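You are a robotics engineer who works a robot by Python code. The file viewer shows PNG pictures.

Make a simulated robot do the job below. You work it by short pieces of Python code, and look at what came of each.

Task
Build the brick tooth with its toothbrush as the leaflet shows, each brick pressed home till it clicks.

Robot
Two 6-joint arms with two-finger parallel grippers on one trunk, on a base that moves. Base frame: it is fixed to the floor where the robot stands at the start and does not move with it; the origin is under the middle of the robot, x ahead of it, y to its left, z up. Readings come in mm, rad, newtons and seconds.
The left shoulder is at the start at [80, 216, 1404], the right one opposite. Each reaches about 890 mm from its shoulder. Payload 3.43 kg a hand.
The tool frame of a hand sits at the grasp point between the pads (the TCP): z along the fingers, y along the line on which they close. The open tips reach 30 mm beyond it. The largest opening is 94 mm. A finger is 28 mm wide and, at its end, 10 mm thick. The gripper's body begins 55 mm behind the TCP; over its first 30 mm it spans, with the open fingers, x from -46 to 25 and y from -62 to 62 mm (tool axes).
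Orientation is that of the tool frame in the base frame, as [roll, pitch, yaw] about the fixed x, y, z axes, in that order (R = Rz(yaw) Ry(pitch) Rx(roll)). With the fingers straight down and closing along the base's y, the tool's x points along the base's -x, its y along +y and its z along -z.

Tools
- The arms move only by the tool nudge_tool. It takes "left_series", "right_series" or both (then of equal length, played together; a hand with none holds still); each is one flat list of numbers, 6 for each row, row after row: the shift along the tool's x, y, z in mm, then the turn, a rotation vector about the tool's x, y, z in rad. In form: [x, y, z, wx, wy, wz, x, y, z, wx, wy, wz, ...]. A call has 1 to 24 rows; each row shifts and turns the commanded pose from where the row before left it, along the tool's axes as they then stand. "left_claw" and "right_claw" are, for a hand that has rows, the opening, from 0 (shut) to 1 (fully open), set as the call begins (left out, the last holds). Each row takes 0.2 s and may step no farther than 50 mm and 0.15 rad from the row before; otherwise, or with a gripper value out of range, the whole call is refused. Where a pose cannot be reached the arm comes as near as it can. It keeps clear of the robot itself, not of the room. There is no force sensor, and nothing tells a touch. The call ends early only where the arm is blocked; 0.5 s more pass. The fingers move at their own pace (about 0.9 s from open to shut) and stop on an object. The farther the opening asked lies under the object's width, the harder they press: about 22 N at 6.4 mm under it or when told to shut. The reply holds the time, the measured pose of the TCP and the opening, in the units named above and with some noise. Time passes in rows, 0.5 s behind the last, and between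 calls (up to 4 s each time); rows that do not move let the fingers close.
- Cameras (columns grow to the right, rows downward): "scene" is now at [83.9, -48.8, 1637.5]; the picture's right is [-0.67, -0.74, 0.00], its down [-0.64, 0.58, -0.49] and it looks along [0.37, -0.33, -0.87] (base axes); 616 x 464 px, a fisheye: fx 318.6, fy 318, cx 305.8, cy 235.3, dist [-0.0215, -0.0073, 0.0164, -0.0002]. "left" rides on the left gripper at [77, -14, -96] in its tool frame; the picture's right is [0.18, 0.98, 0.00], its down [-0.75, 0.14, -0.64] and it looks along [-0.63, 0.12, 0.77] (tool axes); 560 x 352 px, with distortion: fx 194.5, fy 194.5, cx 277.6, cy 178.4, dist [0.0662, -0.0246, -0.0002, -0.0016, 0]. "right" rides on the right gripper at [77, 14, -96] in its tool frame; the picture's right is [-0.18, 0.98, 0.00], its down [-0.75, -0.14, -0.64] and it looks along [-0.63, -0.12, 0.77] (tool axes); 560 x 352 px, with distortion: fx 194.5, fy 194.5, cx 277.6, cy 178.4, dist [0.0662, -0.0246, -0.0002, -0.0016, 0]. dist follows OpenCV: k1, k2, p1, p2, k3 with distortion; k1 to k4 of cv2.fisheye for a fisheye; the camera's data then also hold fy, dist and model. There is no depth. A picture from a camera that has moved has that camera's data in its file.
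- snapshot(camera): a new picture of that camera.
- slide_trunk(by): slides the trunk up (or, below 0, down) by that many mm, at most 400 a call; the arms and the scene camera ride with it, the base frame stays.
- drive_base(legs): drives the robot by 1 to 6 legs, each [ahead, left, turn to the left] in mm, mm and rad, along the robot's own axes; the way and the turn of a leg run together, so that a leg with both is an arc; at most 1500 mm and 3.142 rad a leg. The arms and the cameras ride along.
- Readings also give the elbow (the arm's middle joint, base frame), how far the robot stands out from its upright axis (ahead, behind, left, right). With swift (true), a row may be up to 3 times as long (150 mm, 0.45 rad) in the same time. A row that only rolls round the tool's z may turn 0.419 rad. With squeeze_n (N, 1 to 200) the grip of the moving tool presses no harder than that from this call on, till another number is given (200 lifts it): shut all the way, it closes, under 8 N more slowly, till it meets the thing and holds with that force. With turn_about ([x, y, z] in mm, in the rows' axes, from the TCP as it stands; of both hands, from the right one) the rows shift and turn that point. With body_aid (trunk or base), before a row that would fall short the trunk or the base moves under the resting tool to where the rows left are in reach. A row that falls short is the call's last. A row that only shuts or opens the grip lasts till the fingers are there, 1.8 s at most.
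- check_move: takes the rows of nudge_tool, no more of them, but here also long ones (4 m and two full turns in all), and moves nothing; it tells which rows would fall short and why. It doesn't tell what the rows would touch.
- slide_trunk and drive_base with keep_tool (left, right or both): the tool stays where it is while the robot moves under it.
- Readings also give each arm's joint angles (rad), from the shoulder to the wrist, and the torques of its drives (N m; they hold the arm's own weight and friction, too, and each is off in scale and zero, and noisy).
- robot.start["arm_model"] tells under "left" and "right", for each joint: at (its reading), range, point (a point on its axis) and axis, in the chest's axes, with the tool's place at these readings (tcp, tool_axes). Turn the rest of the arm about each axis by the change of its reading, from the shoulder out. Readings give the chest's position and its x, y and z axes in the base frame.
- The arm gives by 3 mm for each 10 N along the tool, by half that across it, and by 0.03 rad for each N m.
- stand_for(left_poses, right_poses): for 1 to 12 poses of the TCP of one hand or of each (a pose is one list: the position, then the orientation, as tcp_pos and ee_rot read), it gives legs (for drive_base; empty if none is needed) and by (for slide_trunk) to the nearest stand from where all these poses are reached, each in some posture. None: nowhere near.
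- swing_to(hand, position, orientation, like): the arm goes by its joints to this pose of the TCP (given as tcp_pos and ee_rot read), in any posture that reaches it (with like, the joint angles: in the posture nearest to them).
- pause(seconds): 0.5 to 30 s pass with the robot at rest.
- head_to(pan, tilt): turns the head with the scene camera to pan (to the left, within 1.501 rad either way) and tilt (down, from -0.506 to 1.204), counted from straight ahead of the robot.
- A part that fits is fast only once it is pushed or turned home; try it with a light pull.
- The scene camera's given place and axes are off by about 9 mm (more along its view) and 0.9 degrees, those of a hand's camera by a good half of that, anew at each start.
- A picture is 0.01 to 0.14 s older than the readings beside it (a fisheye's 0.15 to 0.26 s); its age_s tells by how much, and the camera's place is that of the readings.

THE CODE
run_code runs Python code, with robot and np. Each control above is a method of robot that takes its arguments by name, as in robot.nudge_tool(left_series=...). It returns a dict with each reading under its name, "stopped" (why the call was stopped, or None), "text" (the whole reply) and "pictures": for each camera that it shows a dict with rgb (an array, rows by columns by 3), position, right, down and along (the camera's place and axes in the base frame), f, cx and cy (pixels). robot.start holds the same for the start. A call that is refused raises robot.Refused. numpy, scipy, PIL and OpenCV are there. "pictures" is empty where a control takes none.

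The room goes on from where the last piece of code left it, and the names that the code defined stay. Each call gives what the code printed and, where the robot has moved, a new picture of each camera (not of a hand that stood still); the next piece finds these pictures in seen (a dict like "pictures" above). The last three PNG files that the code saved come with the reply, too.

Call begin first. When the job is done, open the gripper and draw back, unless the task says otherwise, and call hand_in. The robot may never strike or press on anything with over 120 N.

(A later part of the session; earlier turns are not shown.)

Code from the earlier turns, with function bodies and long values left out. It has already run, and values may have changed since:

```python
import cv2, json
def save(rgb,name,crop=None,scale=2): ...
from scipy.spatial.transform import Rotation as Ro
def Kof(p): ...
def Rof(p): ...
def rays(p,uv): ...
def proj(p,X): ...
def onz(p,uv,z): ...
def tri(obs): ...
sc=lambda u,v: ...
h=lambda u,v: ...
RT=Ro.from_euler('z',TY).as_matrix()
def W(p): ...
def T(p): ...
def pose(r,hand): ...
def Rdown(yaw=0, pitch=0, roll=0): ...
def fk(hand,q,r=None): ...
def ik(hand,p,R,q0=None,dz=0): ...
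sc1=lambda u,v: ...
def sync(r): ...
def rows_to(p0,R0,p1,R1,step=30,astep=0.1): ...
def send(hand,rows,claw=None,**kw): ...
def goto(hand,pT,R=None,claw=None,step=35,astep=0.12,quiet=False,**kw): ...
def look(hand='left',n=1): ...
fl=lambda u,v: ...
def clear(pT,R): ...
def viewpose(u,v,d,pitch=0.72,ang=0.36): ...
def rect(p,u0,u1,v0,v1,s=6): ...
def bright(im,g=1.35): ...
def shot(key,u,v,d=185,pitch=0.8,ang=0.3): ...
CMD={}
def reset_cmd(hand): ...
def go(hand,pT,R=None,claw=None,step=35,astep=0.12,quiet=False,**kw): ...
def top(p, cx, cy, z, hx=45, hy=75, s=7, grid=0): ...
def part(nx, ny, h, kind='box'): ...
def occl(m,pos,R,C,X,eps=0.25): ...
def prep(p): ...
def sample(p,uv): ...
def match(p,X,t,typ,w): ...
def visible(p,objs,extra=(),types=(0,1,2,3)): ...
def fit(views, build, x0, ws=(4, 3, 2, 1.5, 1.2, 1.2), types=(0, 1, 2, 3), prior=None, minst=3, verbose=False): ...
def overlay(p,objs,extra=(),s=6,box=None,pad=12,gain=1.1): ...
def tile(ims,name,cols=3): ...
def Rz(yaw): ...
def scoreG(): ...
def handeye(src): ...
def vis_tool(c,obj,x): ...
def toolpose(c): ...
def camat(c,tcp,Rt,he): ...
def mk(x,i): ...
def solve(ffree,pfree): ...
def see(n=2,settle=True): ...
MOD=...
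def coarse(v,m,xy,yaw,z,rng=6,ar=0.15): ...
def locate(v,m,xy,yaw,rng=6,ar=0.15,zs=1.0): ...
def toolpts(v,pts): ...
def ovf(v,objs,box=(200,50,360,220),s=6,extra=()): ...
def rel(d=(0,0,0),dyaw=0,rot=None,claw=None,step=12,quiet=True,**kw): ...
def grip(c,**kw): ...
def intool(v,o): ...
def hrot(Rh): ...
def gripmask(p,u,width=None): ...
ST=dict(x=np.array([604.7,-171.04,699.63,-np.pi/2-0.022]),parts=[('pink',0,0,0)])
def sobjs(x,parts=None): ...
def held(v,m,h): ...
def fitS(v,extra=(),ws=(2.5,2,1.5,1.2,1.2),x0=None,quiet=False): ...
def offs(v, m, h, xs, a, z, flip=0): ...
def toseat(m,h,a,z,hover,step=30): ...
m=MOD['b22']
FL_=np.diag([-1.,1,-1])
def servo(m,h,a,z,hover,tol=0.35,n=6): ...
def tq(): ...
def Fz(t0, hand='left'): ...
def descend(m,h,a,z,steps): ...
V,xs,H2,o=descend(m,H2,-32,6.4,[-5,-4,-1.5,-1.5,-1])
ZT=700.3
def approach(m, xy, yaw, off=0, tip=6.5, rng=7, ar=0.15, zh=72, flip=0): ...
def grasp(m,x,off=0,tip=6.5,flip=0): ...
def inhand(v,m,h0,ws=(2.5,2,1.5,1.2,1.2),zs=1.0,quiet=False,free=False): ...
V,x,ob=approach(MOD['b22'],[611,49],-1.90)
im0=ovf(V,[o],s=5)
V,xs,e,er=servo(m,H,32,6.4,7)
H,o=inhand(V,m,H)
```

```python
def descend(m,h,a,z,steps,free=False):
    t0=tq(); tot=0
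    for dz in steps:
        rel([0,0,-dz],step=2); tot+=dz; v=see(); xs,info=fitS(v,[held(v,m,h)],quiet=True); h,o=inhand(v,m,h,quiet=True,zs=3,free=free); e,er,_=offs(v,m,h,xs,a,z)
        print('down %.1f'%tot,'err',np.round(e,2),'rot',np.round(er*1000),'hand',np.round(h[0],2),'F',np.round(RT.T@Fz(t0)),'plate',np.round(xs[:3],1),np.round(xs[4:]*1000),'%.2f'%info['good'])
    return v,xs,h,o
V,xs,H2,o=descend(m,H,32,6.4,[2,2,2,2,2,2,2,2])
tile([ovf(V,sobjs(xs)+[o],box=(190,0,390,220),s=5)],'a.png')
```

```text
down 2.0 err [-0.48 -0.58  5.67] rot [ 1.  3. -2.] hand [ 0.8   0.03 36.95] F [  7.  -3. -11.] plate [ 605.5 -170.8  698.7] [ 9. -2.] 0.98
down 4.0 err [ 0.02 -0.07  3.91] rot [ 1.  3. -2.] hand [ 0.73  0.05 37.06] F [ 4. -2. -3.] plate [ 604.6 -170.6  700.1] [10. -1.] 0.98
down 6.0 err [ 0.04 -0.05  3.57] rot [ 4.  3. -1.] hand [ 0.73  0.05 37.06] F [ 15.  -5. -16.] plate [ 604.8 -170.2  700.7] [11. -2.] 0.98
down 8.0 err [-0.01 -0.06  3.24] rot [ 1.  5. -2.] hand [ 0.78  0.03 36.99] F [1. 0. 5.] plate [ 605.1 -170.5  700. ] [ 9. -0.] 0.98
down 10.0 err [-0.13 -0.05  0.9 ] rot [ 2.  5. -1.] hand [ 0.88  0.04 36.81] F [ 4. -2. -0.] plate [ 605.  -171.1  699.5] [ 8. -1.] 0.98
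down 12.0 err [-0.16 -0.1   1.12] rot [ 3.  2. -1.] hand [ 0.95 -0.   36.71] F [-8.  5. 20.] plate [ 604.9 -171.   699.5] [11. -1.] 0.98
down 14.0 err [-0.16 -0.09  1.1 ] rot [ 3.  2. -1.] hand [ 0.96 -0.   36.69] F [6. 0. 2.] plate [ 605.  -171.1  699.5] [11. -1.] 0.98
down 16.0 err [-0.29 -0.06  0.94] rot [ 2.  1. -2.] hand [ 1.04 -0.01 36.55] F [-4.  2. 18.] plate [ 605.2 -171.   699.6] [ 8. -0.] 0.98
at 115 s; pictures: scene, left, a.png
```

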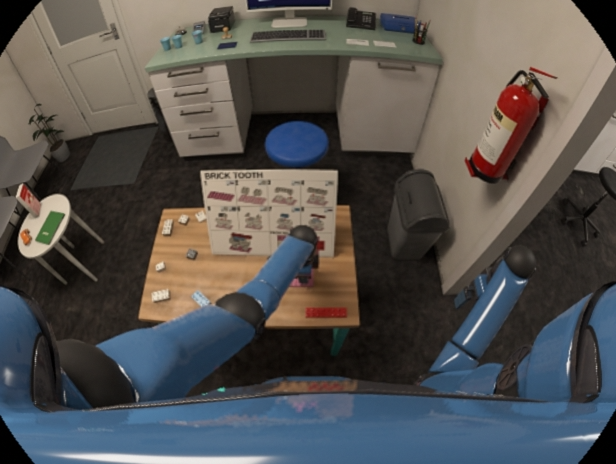

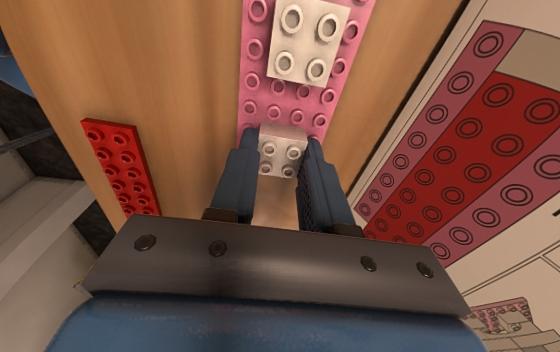

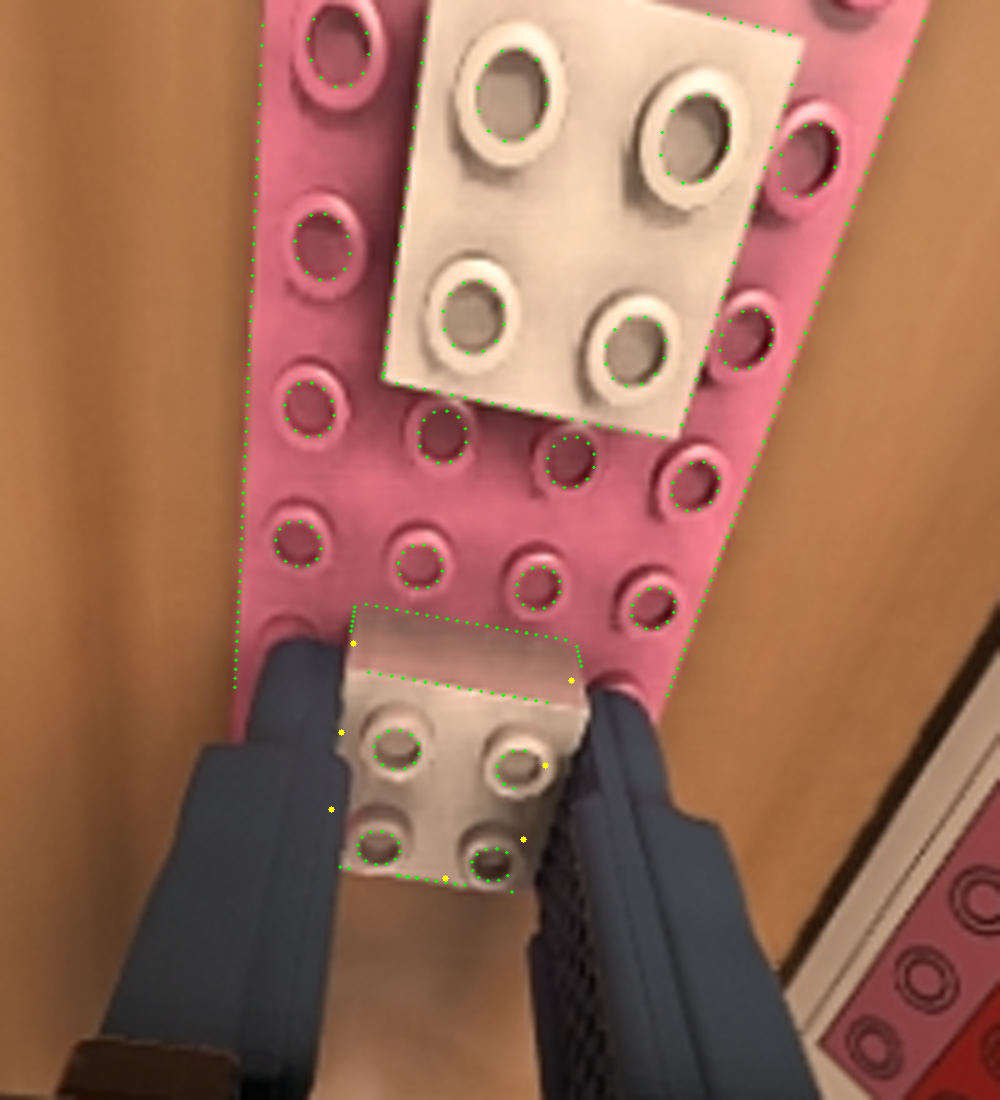

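```python
V,xs,H2,o=descend(m,H2,32,6.4,[-10,-2.5])
rel([0,0,-3],step=2); grip(0.5); rel([0,0,45],step=15)
ST['parts'].append(('b22',32,6.4,0))
def check(v,k=-1,extra=()):
    # fit the structure, with part k free to shift
    n=len(ST['parts']); k%=n
    def b(x,i):
        ob=sobjs(x[:6]); m_,p,R=ob[k]; ob[k]=(m_,p+ob[0][2]@x[6:9],R); return v,ob,list(extra)
    xs,info=fitS(v,extra,quiet=True)
    x,info=fit([v],b,np.r_[xs,0,0,0],ws=(2.5,2,1.5,1.2),types=(0,1,3),prior=lambda x:np.r_[x[4:6]/0.0015*0.3,x[6:8]/0.05*0.3])
    print('check',ST['parts'][k],'shift',np.round(x[6:9],2),'struct',np.round(xs[:3],1),np.round(xs[3:]*1000+[1570.8,0,0]),'good %.2f'%info['good']); return xs
go('left',[604,-195,790],Rdown(-1.593))
V=see(); xs=check(V); ST['x']=xs[:4]; im0=overlay(V,sobjs(xs),s=5)
V,x,ob=approach(MOD['arch'],[514,11],-1.162,zh=85)
tile([im0,overlay(V,ob,s=6)],'a.png')
```

```text
down -10.0 err [-0.34 -0.07  0.99] rot [ 3.  0. -2.] hand [ 1.08  0.02 36.47] F [-3.  1. -9.] plate [ 604.  -170.1  700.5] [12. -0.] 0.98
down -12.5 err [-0.34 -0.08  1.13] rot [ 3. -2. -2.] hand [ 1.11  0.01 36.41] F [  0.  -1. -12.] plate [ 604.9 -170.1  704. ] [13. -2.] 0.98
width 46.5
left at [ 605.239 -194.71   791.4  ] err [1.239 0.29  1.4  ] rot err [ 0.963 -1.615 -1.593] w 46.5
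check ('b22', 32, 6.4, 0) shift [-0.23 -0.05  0.59] struct [ 605.9 -170.2  700.4] [-23.   2.  -0.] good 0.99
left at [516.173   9.594 785.6  ] err [ 2.173 -1.406  0.3  ] rot err [-3.266  2.498  2.404] w 56.4
located [515.303  13.983 699.741  -1.154] {'n': 353, 'good': 0.9518413597733711, 'med': 0.12832713382547745, 'bias3': 0.03760844004901916}
at 124 s; pictures: scene, left, a.png
```

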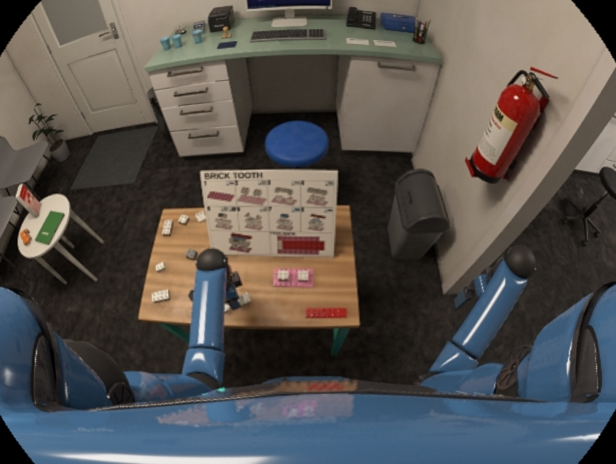

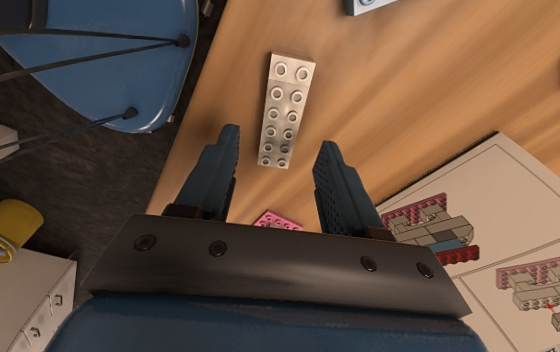

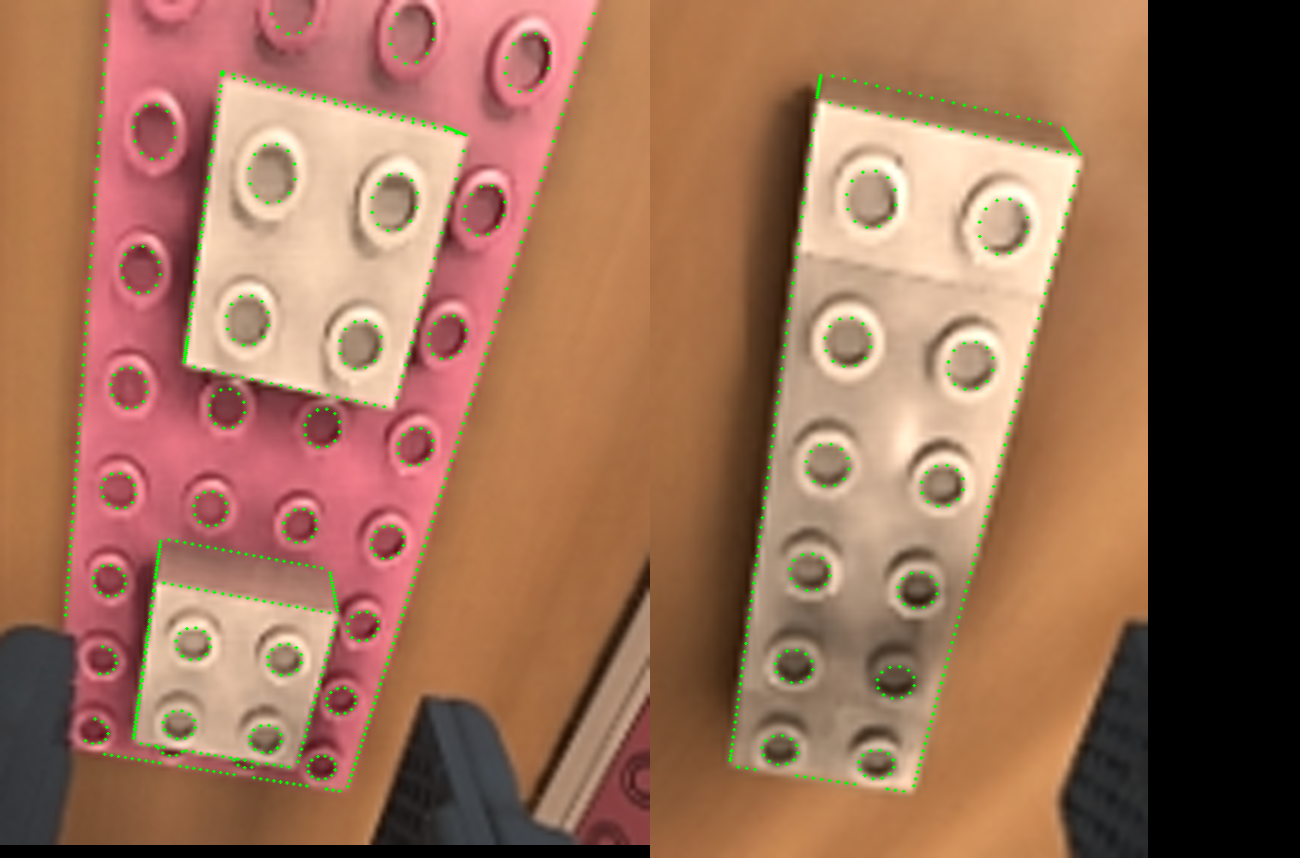

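```python
m=MOD['arch']
V,H,o=grasp(m,x); im0=ovf(V,[o],box=(190,0,390,220),s=5)
rel([0,0,35])
toseat(m,H,0,25.6,35); toseat(m,H,0,25.6,10,step=12)
V,xs,e,er=servo(m,H,0,25.6,7,tol=0.45,n=4)
H,o=inhand(V,m,H,free=True)
tile([im0,ovf(V,sobjs(xs)+[o],box=(190,0,390,220),s=5)],'a.png')
```

```text
left at [517.969  13.079 739.9  ] err [ 2.666 -0.904  1.6  ] rot err [-3.277  2.484 -5.997] w 56.4
located [514.95   15.005 700.434  -1.152] {'n': 346, 'good': 0.9739884393063584, 'med': 0.15945752766300736, 'bias3': 0.0967629546993731}
grasp corr [-1.396  0.839 -2.466] [ 4.417 -2.143 -1.857]
width 37.6
width 30.8
in hand [-0.124 -0.011 36.887] tilt mrad [-0.    -5.474  0.   ] good 0.97 n 261
in hand [-0.114  0.011 36.885] tilt mrad [-0.    -5.474 -0.   ] good 0.93 n 261
left at [ 605.701 -170.827  799.1  ] err [-0.225 -0.745  1.258] rot err [-0.986  0.615  1.621] w 30.8
left at [ 605.151 -169.505  775.3  ] err [-0.775  0.577  2.458] rot err [-1.034 -1.571  3.622] w 30.8
struct [ 605.27  -170.074  700.113] yaw -25.1 {'n': 276, 'good': 0.9710144927536232, 'med': 0.1098273237671065, 'bias3': -0.12243641071366339}
 err [-0.285 -0.26  11.84 ] rot [ 0.634 -5.83   5.062] good 0.97 n 276
 err [ 0.815 -0.082  7.635] rot [ 0.772 -5.889 -4.017] good 0.97 n 277
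 err [0.08  0.244 6.927] rot [-0.267  4.517 -2.952] good 0.97 n 295
in hand [-0.099 -0.017 36.856] tilt mrad [-0.    -6.315 -0.   ] good 0.97 n 261
at 137 s; pictures: scene, left, a.png
```

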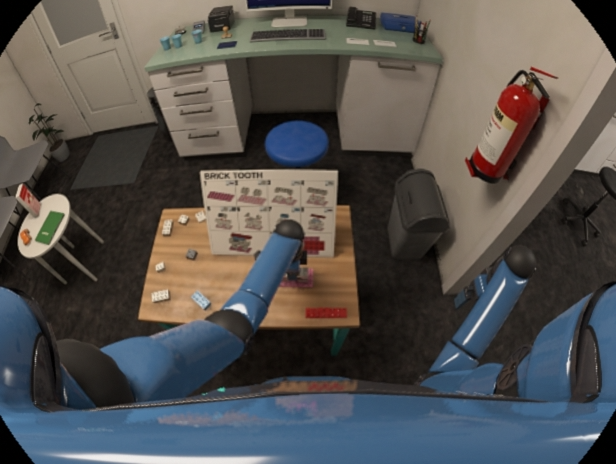

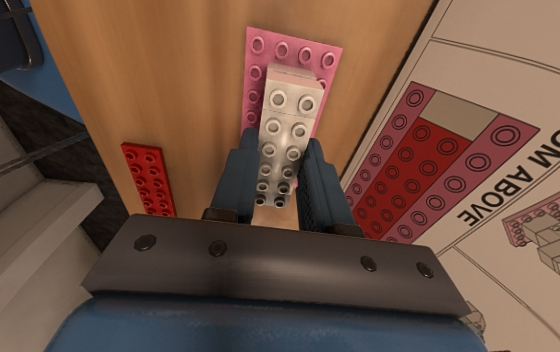

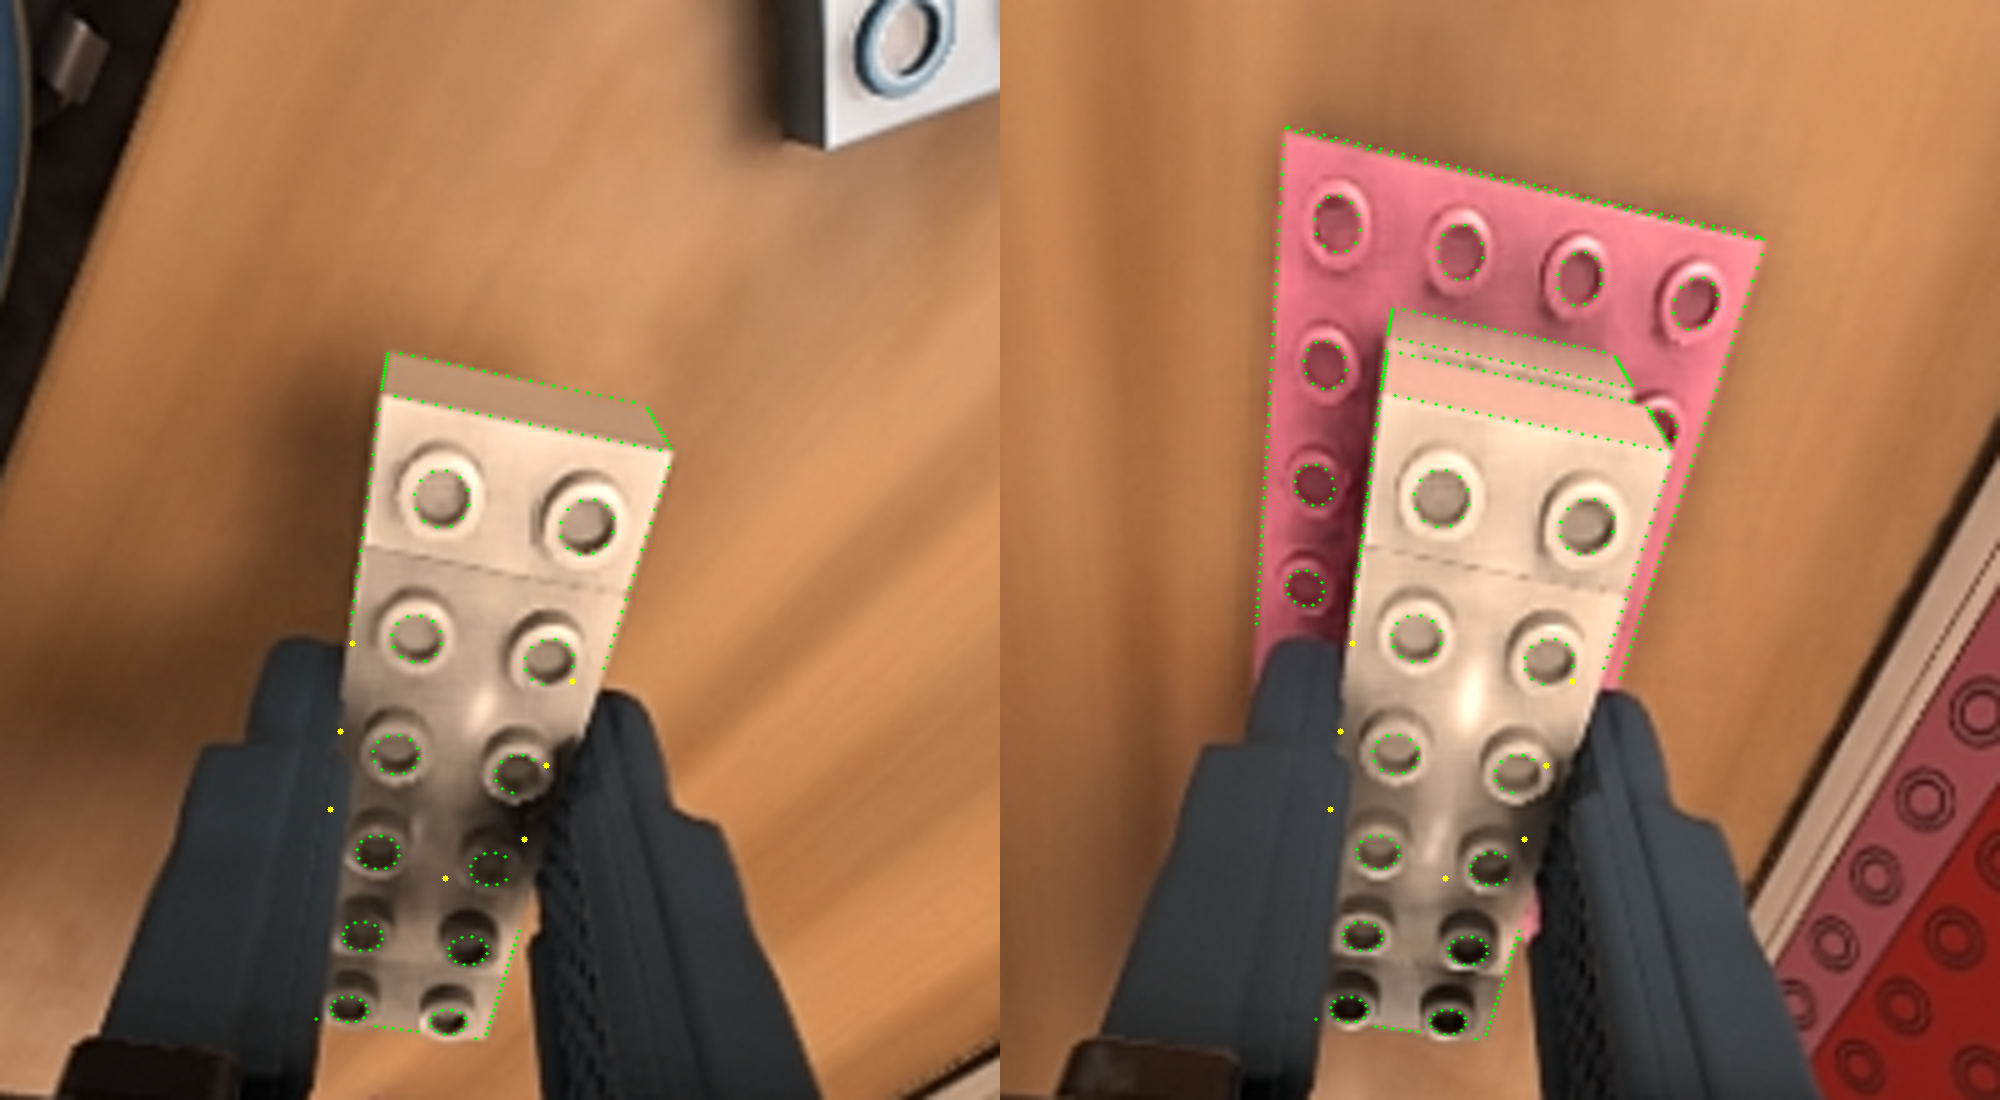

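```python
V,xs,H2,o=descend(m,H,0,25.6,[2,2,2,2,2,2,2,2],free=True)
tile([ovf(V,sobjs(xs)+[o],box=(190,0,390,220),s=5)],'a.png')
```

```text
down 2.0 err [0.2  0.61 5.08] rot [ 1.  2. -4.] hand [-0.11 -0.01 36.88] F [-5.  2.  7.] plate [ 605.2 -170.   699.8] [-1.  1.] 0.93
down 4.0 err [0.15 0.45 4.34] rot [ 2.  3. -5.] hand [-0.11 -0.01 36.89] F [-7.  3. 12.] plate [ 606.3 -169.7  700.4] [0. 1.] 0.93
down 6.0 err [0.26 0.28 3.89] rot [-2. 12. -9.] hand [-0.14 -0.01 36.9 ] F [-7.  4. 14.] plate [ 606.4 -170.7  699.9] [-5.  1.] 0.95
down 8.0 err [0.27 0.31 3.67] rot [-2. 15. -9.] hand [-0.11 -0.   36.9 ] F [-4.  2. 12.] plate [ 606.  -171.7  699.8] [-4.  2.] 0.94
down 10.0 err [0.29 0.33 3.53] rot [-1. 20. -9.] hand [-0.02 -0.   36.83] F [-7.  1. 17.] plate [ 606.  -171.7  699.8] [-7.  3.] 0.96
down 12.0 err [0.39 0.58 2.08] rot [-0. 51. -9.] hand [ 0.37  0.06 36.56] F [-1. -1. 12.] plate [ 606.4 -170.8  700. ] [-7.  1.] 0.90
down 14.0 err [0.42 0.61 2.06] rot [ 1. 51. -9.] hand [ 0.36  0.07 36.55] F [-6.  5. 21.] plate [ 606.4 -170.8  700.1] [-7.  0.] 0.92
down 16.0 err [0.4  0.65 2.1 ] rot [ 1. 50. -9.] hand [ 0.42  0.06 36.49] F [-7.  3. 24.] plate [ 606.1 -170.3  700.7] [-7.  1.] 0.92
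at 145 s; pictures: scene, left, a.png
```

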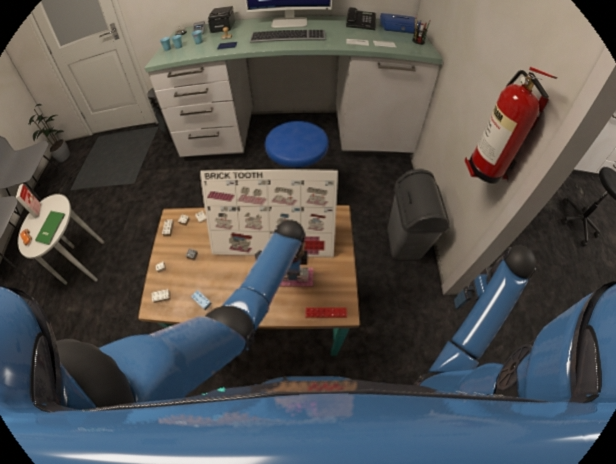

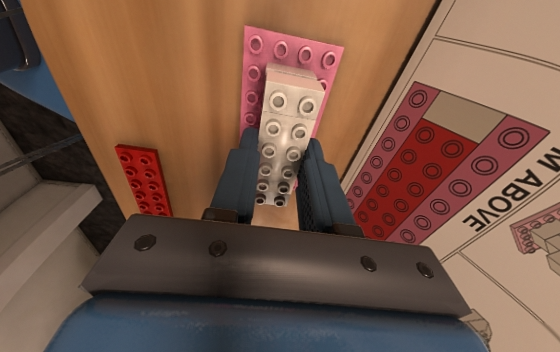

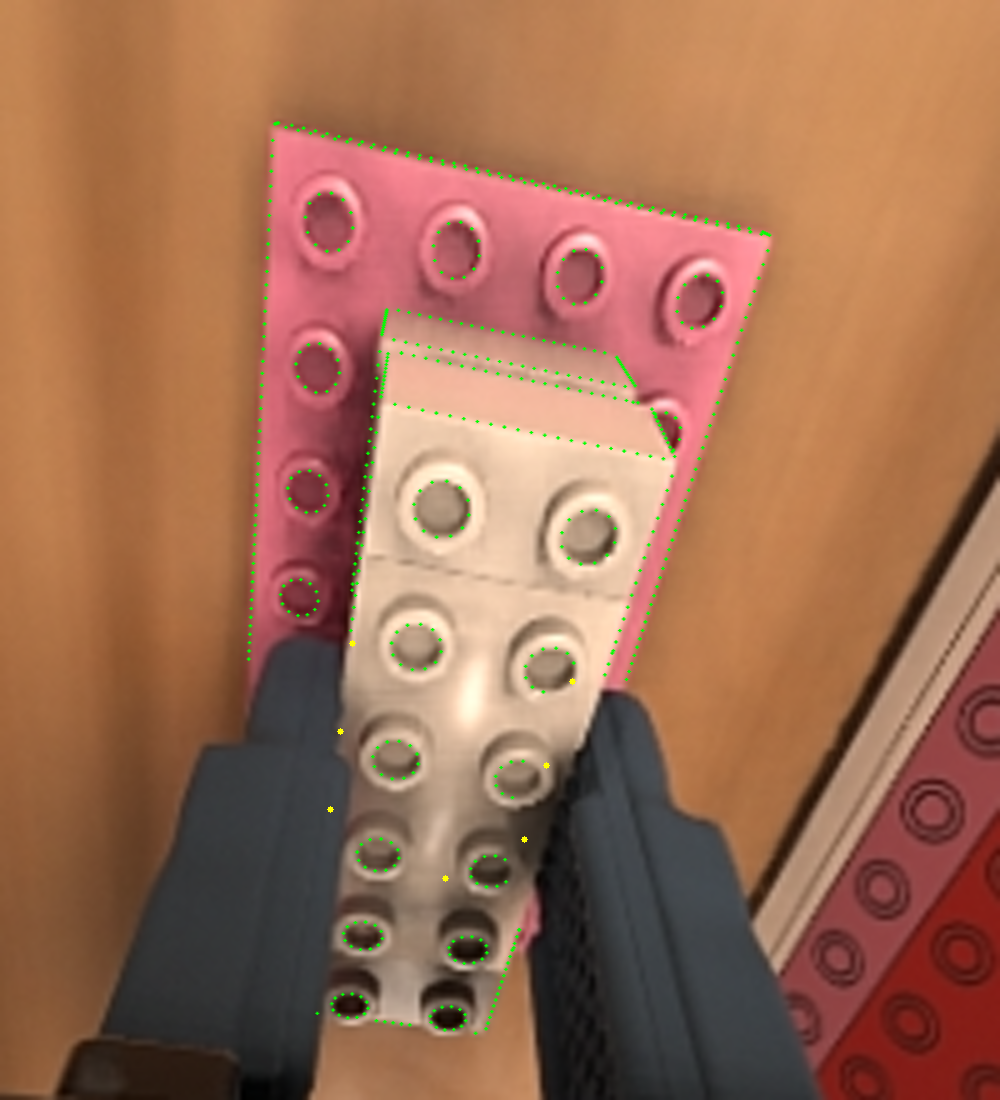

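```python
def relS(d=(0,0,0),dyaw=0,**kw):
    Rs=Ro.from_euler('z',ST['x'][3]).as_matrix(); return rel(Rs@np.asarray(d,float),dyaw=dyaw,**kw)
def status(m,h,a,z,free=True):
    v=see(); xs,info=fitS(v,[held(v,m,h)],quiet=True); h,o=inhand(v,m,h,quiet=True,zs=3,free=free); e,er,_=offs(v,m,h,xs,a,z)
    print('err',np.round(e,2),'rot',np.round(er*1000),'hand',np.round(h[0],2),np.round(hrot(h[1])*1000),'plate',np.round(xs[:3],1),np.round(xs[3:]*1000+[1570.8,0,0]),'%.2f'%info['good'],'cmd-meas',np.round(T(CMD['left'][0])-T(v['tcp']),1))
    return v,xs,h,o
rel([0,0,5],step=2); V,xs,H2,o=status(m,H2,0,25.6)
for k in range(2):
    relS([0,-0.7,0],dyaw=0.008); V,xs,H2,o=status(m,H2,0,25.6)
tile([ovf(V,sobjs(xs)+[o],box=(190,0,390,220),s=5)],'a.png')
```

```text
err [0.4  0.65 2.13] rot [ 1. 50. -9.] hand [ 0.42  0.08 36.48] [-0. 33. -0.] plate [ 606.1 -170.3  700.7] [-19.  -7.   0.] 0.92 cmd-meas [-0.5  1.3 -7.8]
err [0.42 0.39 2.04] rot [14. 52. -8.] hand [ 0.47  0.1  36.44] [ 0. 35. -0.] plate [ 606.7 -170.7  700.5] [-15.  -8.  11.] 0.90 cmd-meas [-1.8  1.7 -7.4]
err [0.25 0.16 1.63] rot [ 8. 39.  2.] hand [ 0.49  0.08 36.37] [-0. 34. -0.] plate [ 606.4 -170.6  700.3] [-9. -6. -1.] 0.94 cmd-meas [-1.4  1.2 -6.7]
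at 148 s; pictures: scene, a.png
```

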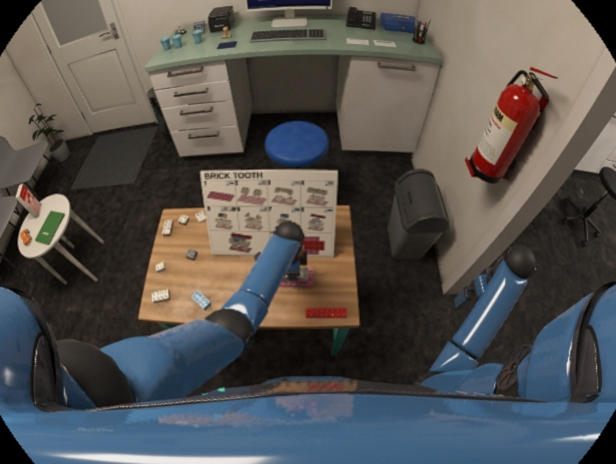

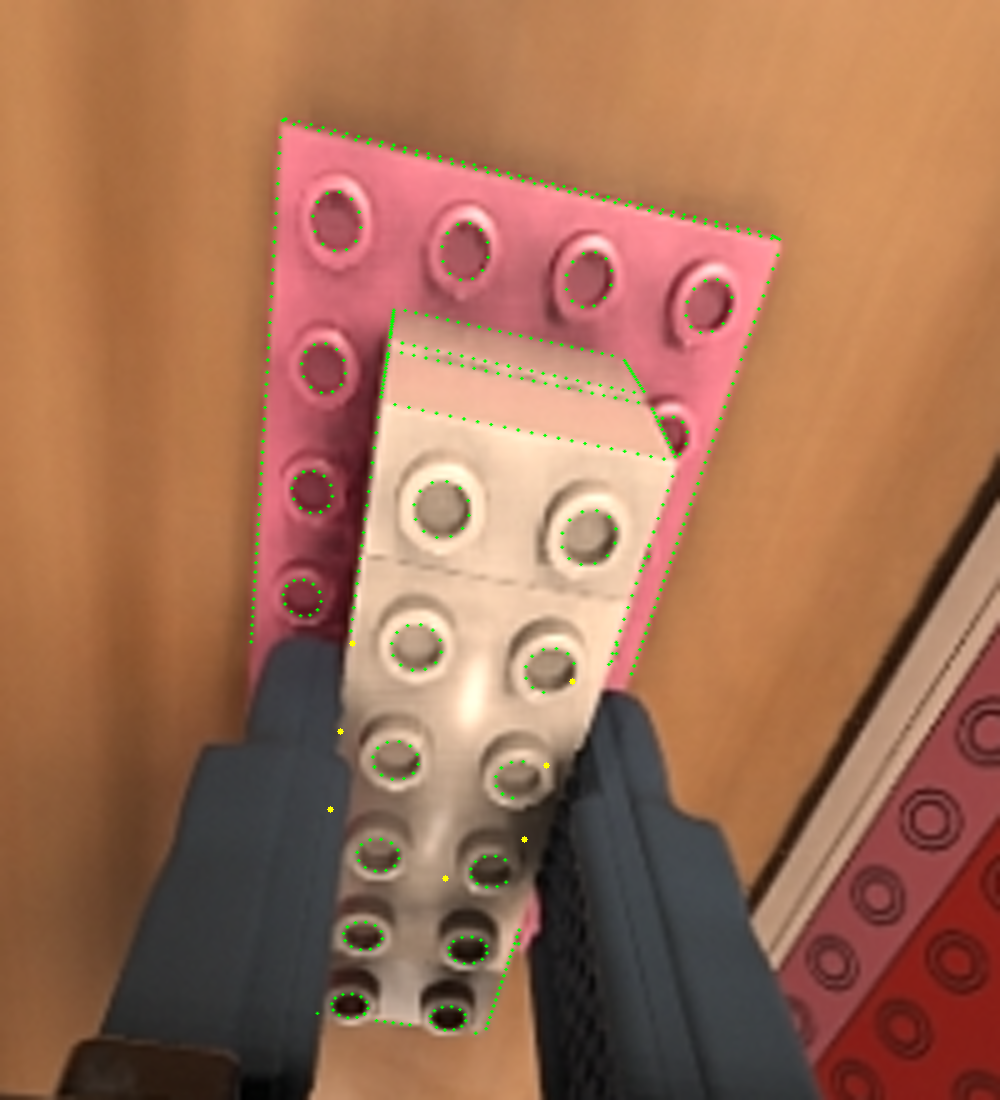

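```python
def rotS(w): return Rz(ST['x'][3])@np.asarray(w,float)
for k in range(3):
    rel([0,0,-2],rot=rotS([0,-0.011,0]),step=2); V,xs,H2,o=status(m,H2,0,25.6)
tile([ovf(V,sobjs(xs)+[o],box=(190,0,390,220),s=5)],'a.png')
```

```text
err [0.17 0.15 1.24] rot [ 6. 24.  2.] hand [ 0.48  0.06 36.36] [-0. 34. -0.] plate [ 606.5 -170.6  700.1] [-9. -1. -1.] 0.94 cmd-meas [-1.6  0.9 -8.1]
err [0.08 0.09 0.13] rot [4. 9. 2.] hand [ 0.43  0.02 36.02] [ 0. 23. -0.] plate [ 606.2 -170.4  700.2] [-8. -8. -1.] 0.96 cmd-meas [-1.3 -0.  -8.8]
err [0.09 0.07 0.01] rot [-0. 10.  2.] hand [ 0.49  0.   35.93] [ 0. 26. -0.] plate [ 606.5 -170.4  699.8] [-10.  -8.  -0.] 0.95 cmd-meas [ -1.8  -0.1 -10.2]
at 151 s; pictures: scene, a.png
```

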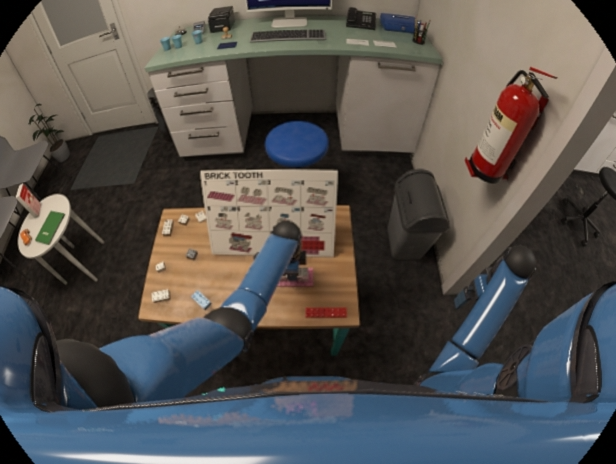

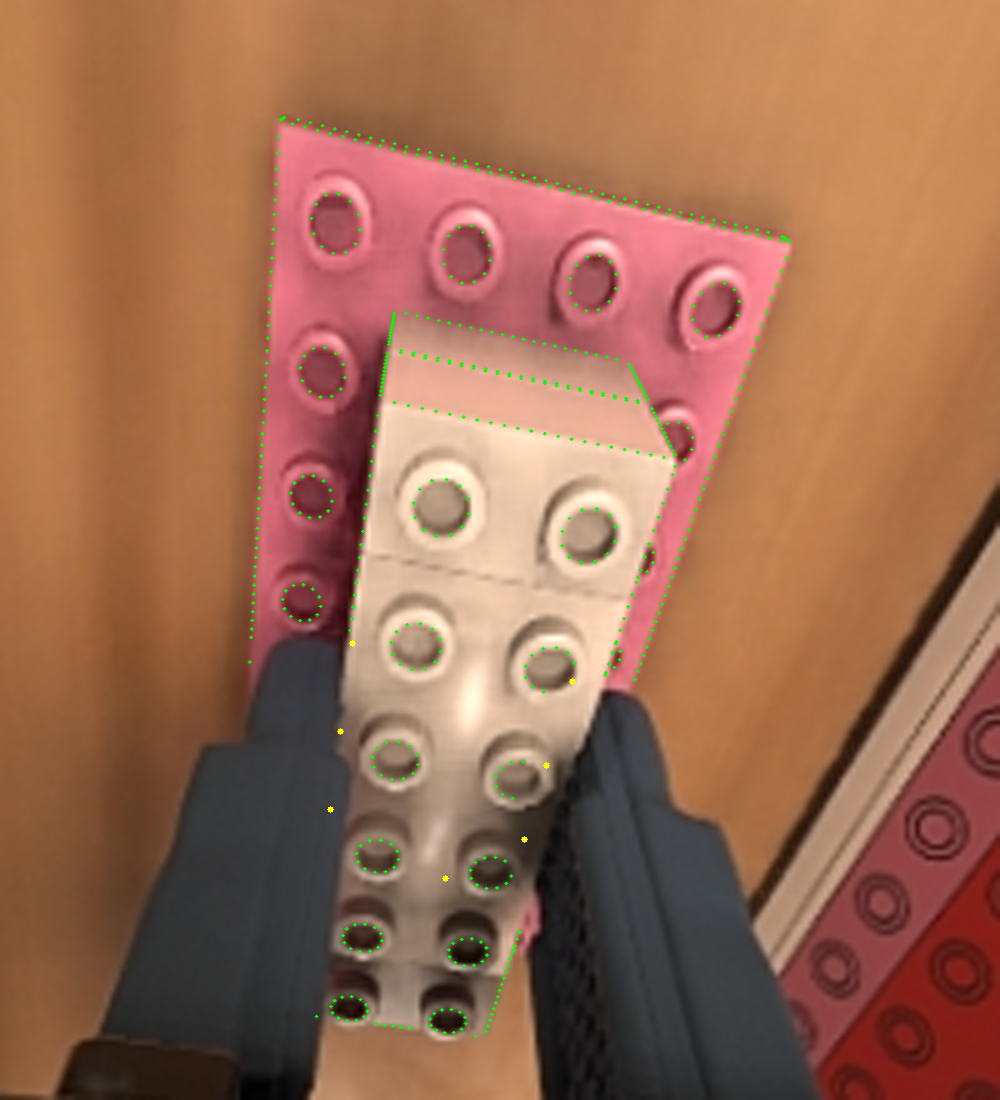

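```python
def unload_pull(m,h,a,z):
    v=see(); d=T(v['tcp'])-T(CMD['left'][0]); up=d[2]; print('unload',d)
    rel([d[0]*0.6,d[1]*0.6,up-1.5],step=3); v,xs,h,o=status(m,h,a,z)
    rel([0,0,3.5],step=2); v,xs2,h,o=status(m,h,a,z)
    rel([0,0,-3.5],step=2); ST['x']=xs[:4]; grip(0.5); rel([0,0,40],step=15)
unload_pull(m,H2,0,25.6)
ST['parts'].append(('arch',0,25.6,0))
def front(z=None,pitch=0.55,dx=-60,name='a.png',ytgt=None):
    ztop=700+max(p[2]+MOD[p[0]]['h'] for p in ST['parts'])+5
    y=ST['x'][1] if ytgt is None else ytgt
    p=T(CMD['left'][0]); go('left',[p[0],p[1],max(p[2],ztop+60)],quiet=True)
    go('left',[ST['x'][0]+dx-20,y,ztop+60],Rdown(0,pitch),claw=1,quiet=True)
    go('left',[ST['x'][0]+dx,y,z or max(760,ztop)],Rdown(0,pitch),quiet=True)
    v=see(n=3); xs,info=fitS(v,ws=(4,3,2,1.5,1.2)); return v,xs
V,xs=front()
for k in(1,2,3): check(V,k)
im=overlay(V,sobjs(xs),s=7); U=np.vstack([proj(V,m_['X']@R.T+p) for m_,p,R in sobjs(xs)])
def crop(v,objs,s=7,pad=10,gain=1.2):
    U=np.vstack([proj(v,m_['X']@R.T+p) for m_,p,R in objs]); b=(max(0,int(U[:,0].min()-pad)),max(0,int(U[:,1].min()-pad)),min(560,int(U[:,0].max()+pad)),min(352,int(U[:,1].max()+pad)))
    return cv2.resize(bright(v['rgb'],gain).astype(np.float32)[b[1]:b[3],b[0]:b[2]],None,fx=s,fy=s,interpolation=cv2.INTER_CUBIC).clip(0,255).astype(np.uint8)[::-1,::-1]
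tile([crop(V,sobjs(xs)),im[::-1,::-1]],'a.png',cols=1)
```

```text
unload [ 1.796  0.082 10.238]
err [0.08 0.12 0.07] rot [-3.  9.  2.] hand [ 0.5   0.02 35.92] [ 0. 26. -0.] plate [ 606.2 -170.7  700.1] [-9. -9.  1.] 0.94 cmd-meas [-0.6  0.1 -1.8]
err [0.09 0.11 0.01] rot [-2.  9.  2.] hand [ 0.5   0.02 35.92] [ 0. 27. -0.] plate [ 605.4 -170.1  703.8] [ -9. -11.   5.] 0.95 cmd-meas [-0.  -0.6 -2. ]
width 46.7
struct [ 605.698 -171.315  699.893] yaw -5.1 {'n': 671, 'good': 0.7615499254843517, 'med': 0.2751526793176924, 'bias3': 0.3949063851639726}
check ('b22', -32, 6.4, 0) shift [-0.    0.    0.11] struct [ 605.7 -171.3  699.9] [-5.  0. -6.] good 0.76
check ('b22', 32, 6.4, 0) shift [-0.02 -0.    0.43] struct [ 605.7 -171.3  699.9] [-5.  0. -6.] good 0.77
check ('arch', 0, 25.6, 0) shift [0.01 0.01 0.03] struct [ 605.7 -171.3  699.9] [-5.  0. -6.] good 0.76
at 162 s; pictures: scene, left, a.png
```

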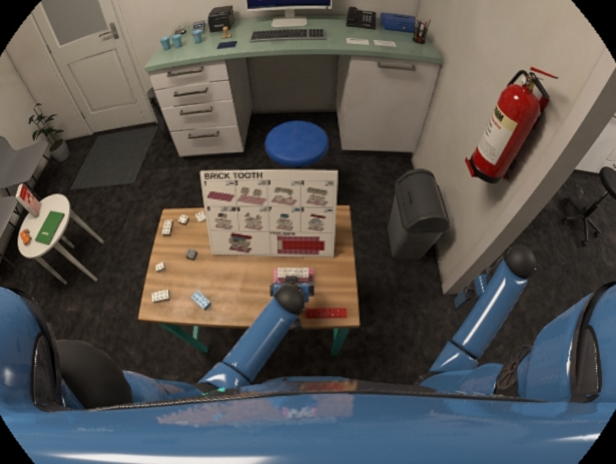

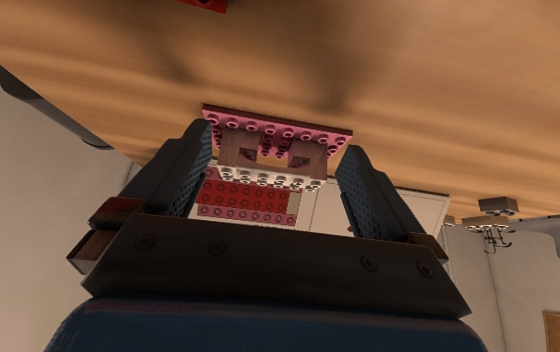

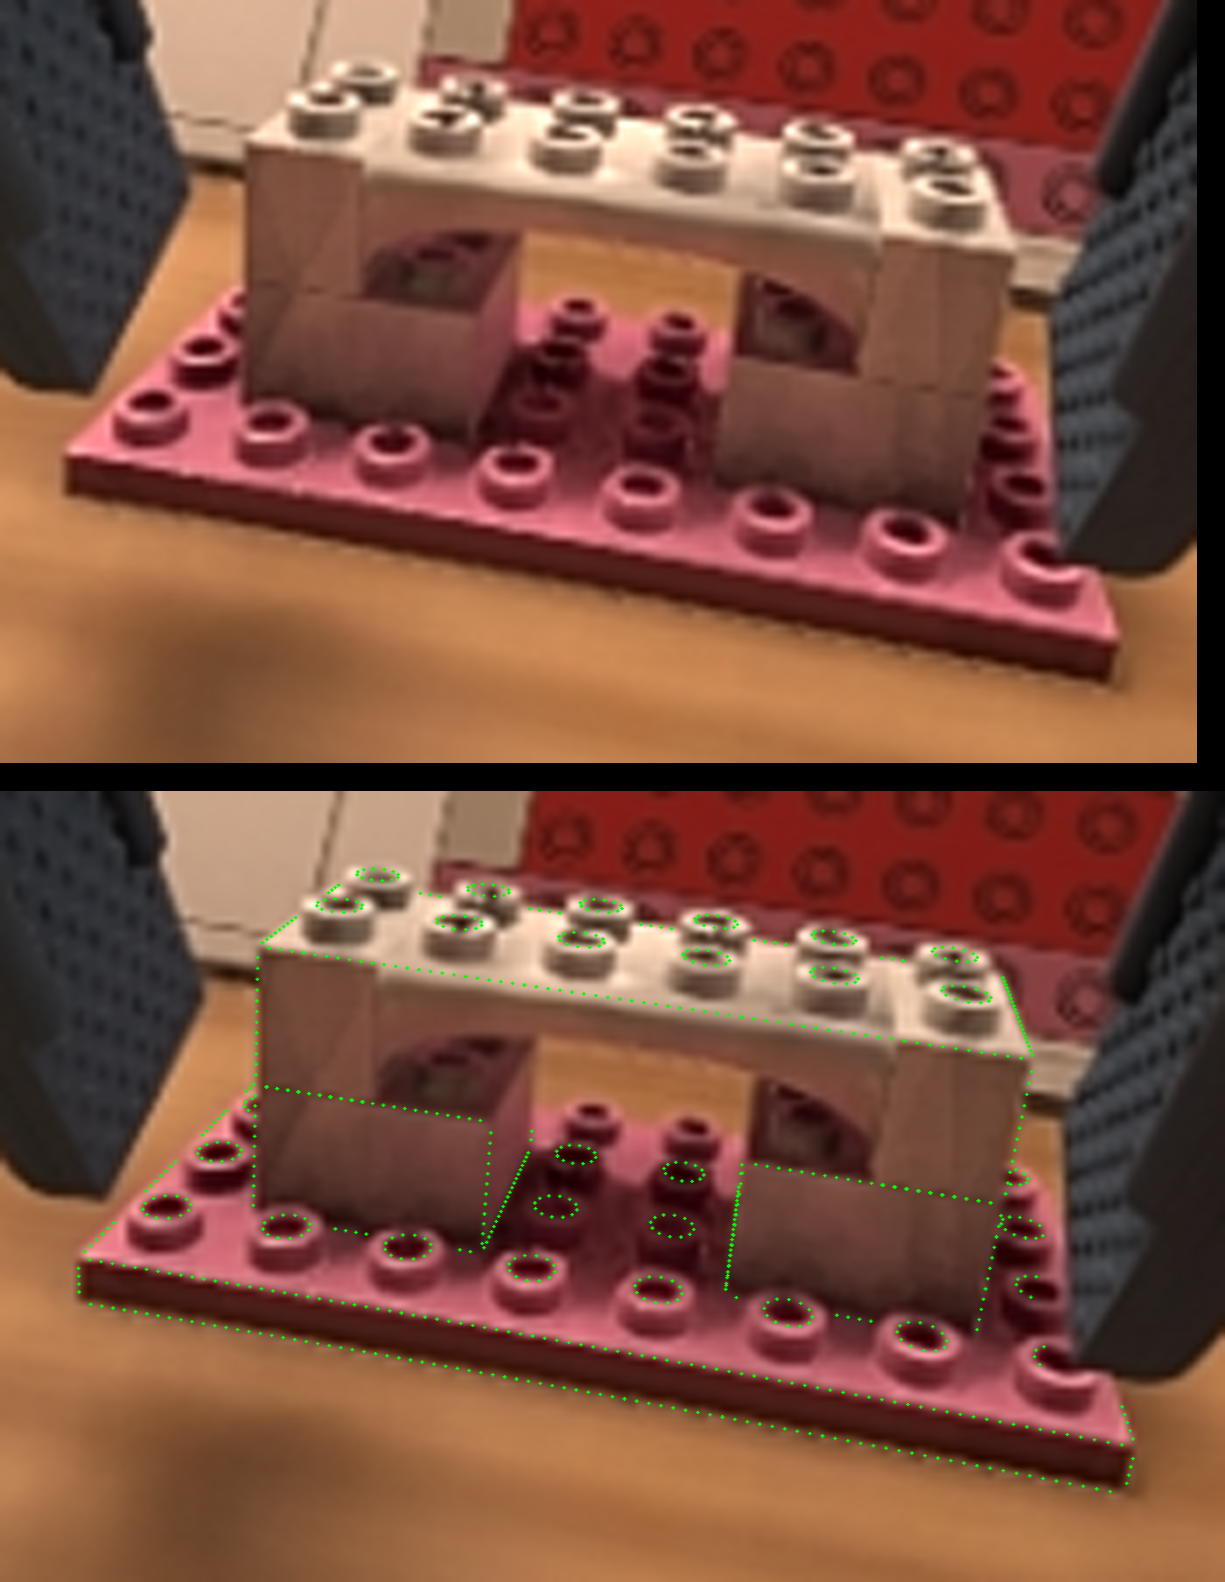

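```python
ST['x']=np.array([605.8,-170.8,699.9,-np.pi/2-0.008])
go('left',[520,-150,830],Rdown(0,0.2),quiet=True)
go('left',[520,262,800],Rdown(-1.3),claw=0.6)
V=see()
tile([top(V,540,250,ZT+23.5,110,120,4,20)],'a.png')
```

```text
left at [520.652 263.447 802.2  ] err [0.652 1.447 2.2  ] rot err [-2.617  1.968 -3.595] w 56.1
at 166 s; pictures: scene, left, a.png
```

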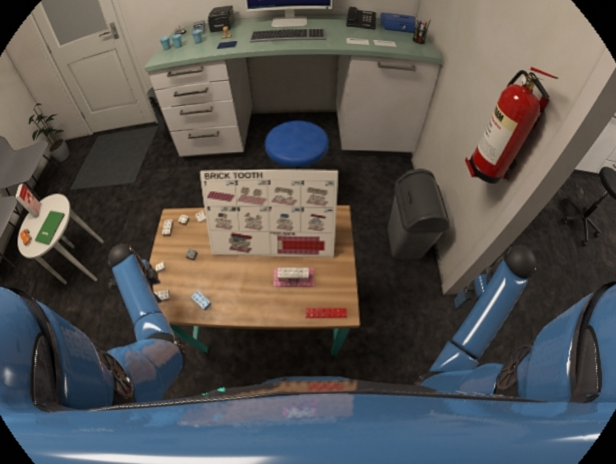

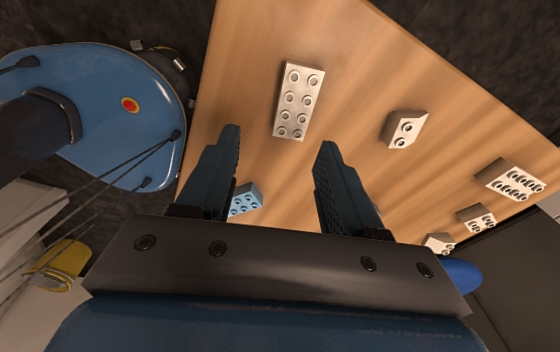

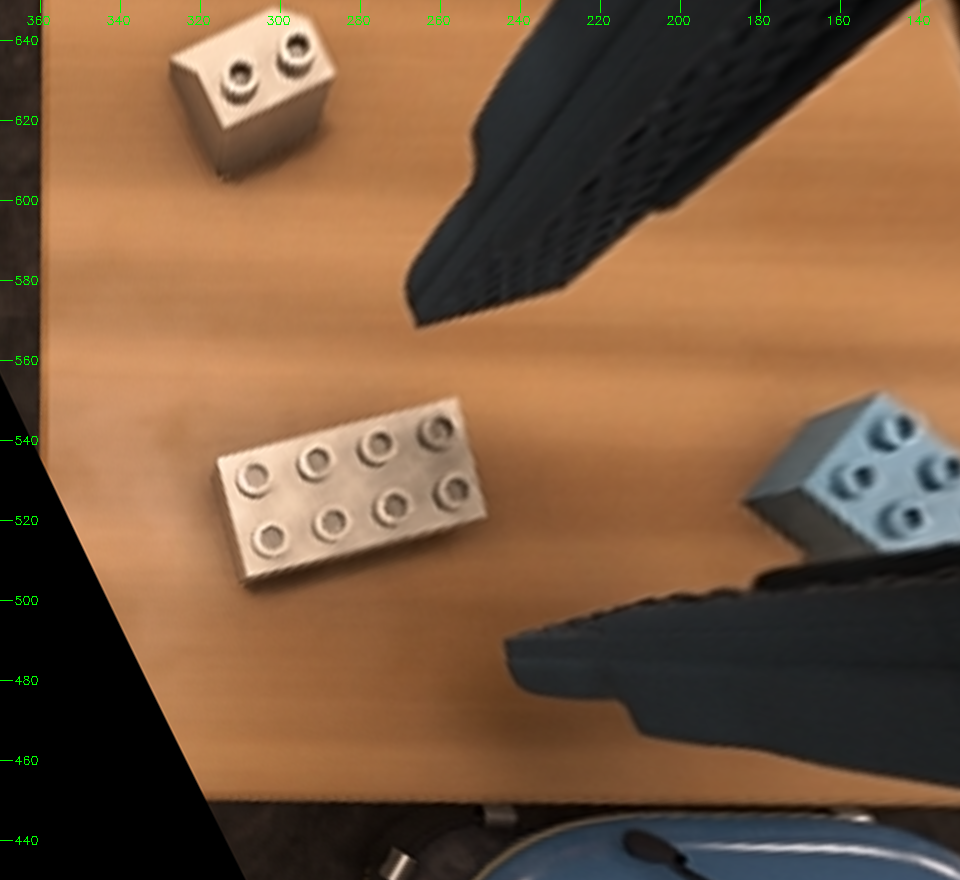

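```python
VB=V
m=MOD['b24']
V,x,ob=approach(m,[529,281],-1.316,zh=75)
V,H,o=grasp(m,x,off=-4); im0=ovf(V,[o],box=(190,0,390,220),s=5)
rel([0,0,55])
toseat(m,H,32,44.8,35); toseat(m,H,32,44.8,10,step=12)
V,xs,e,er=servo(m,H,32,44.8,6.5,tol=0.35,n=5)
H,o=inhand(V,m,H,free=True)
tile([im0,ovf(V,sobjs(xs)+[o],box=(190,0,390,220),s=5)],'a.png')
```

```text
left at [529.583 281.677 779.1  ] err [0.583 0.677 3.8  ] rot err [-1.618  2.259 -2.594] w 56.1
located [529.02  280.355 700.117  -1.319] {'n': 261, 'good': 0.9808429118773946, 'med': 0.11119830963151867, 'bias3': 0.08828982162472854}
left at [528.28  283.775 738.9  ] err [ 0.255 -0.454  0.6  ] rot err [-2.113  4.199  0.695] w 56.1
located [528.66  280.45  699.278  -1.32 ] {'n': 257, 'good': 1.0, 'med': 0.14927871340741414, 'bias3': 0.08590054360261239}
grasp corr [-0.658  0.296 -3.052] [-0.802 -3.407 -2.142]
width 37.9
width 30.4
in hand [-4.45   0.005 37.789] tilt mrad [ 0.     1.243 -0.   ] good 0.98 n 179
in hand [-4.561  0.028 38.038] tilt mrad [0.    1.243 0.   ] good 0.98 n 178
left at [ 604.664 -199.291  818.4  ] err [-0.889 -1.053  0.662] rot err [ 0.055  6.592 -0.796] w 30.4
left at [ 606.102 -198.821  792.9  ] err [ 0.549 -0.583  0.162] rot err [ 0.055  6.592 -0.796] w 30.4
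struct [ 606.354 -171.619  699.684] yaw -7.0 {'n': 450, 'good': 0.9311111111111111, 'med': 0.10648174699617818, 'bias3': -0.07073953812772023}
 err [-0.896 -0.644 10.911] rot [-5.501  0.352 -1.15 ] good 0.93 n 450
 err [-0.29  -0.523  6.969] rot [ 3.023 -0.12  -2.443] good 0.99 n 442
 err [-0.207 -0.498  7.103] rot [ 3.216 -0.663 -2.824] good 0.99 n 442
 err [-0.23  -0.548  7.065] rot [ 3.017 -0.381 -2.832] good 0.99 n 442
 err [ 0.834 -0.272  6.801] rot [ 2.954 -1.737 -1.94 ] good 0.99 n 378
in hand [-4.404  0.045 37.717] tilt mrad [-0.    -2.913 -0.   ] good 0.98 n 178
at 184 s; pictures: scene, left, a.png
```

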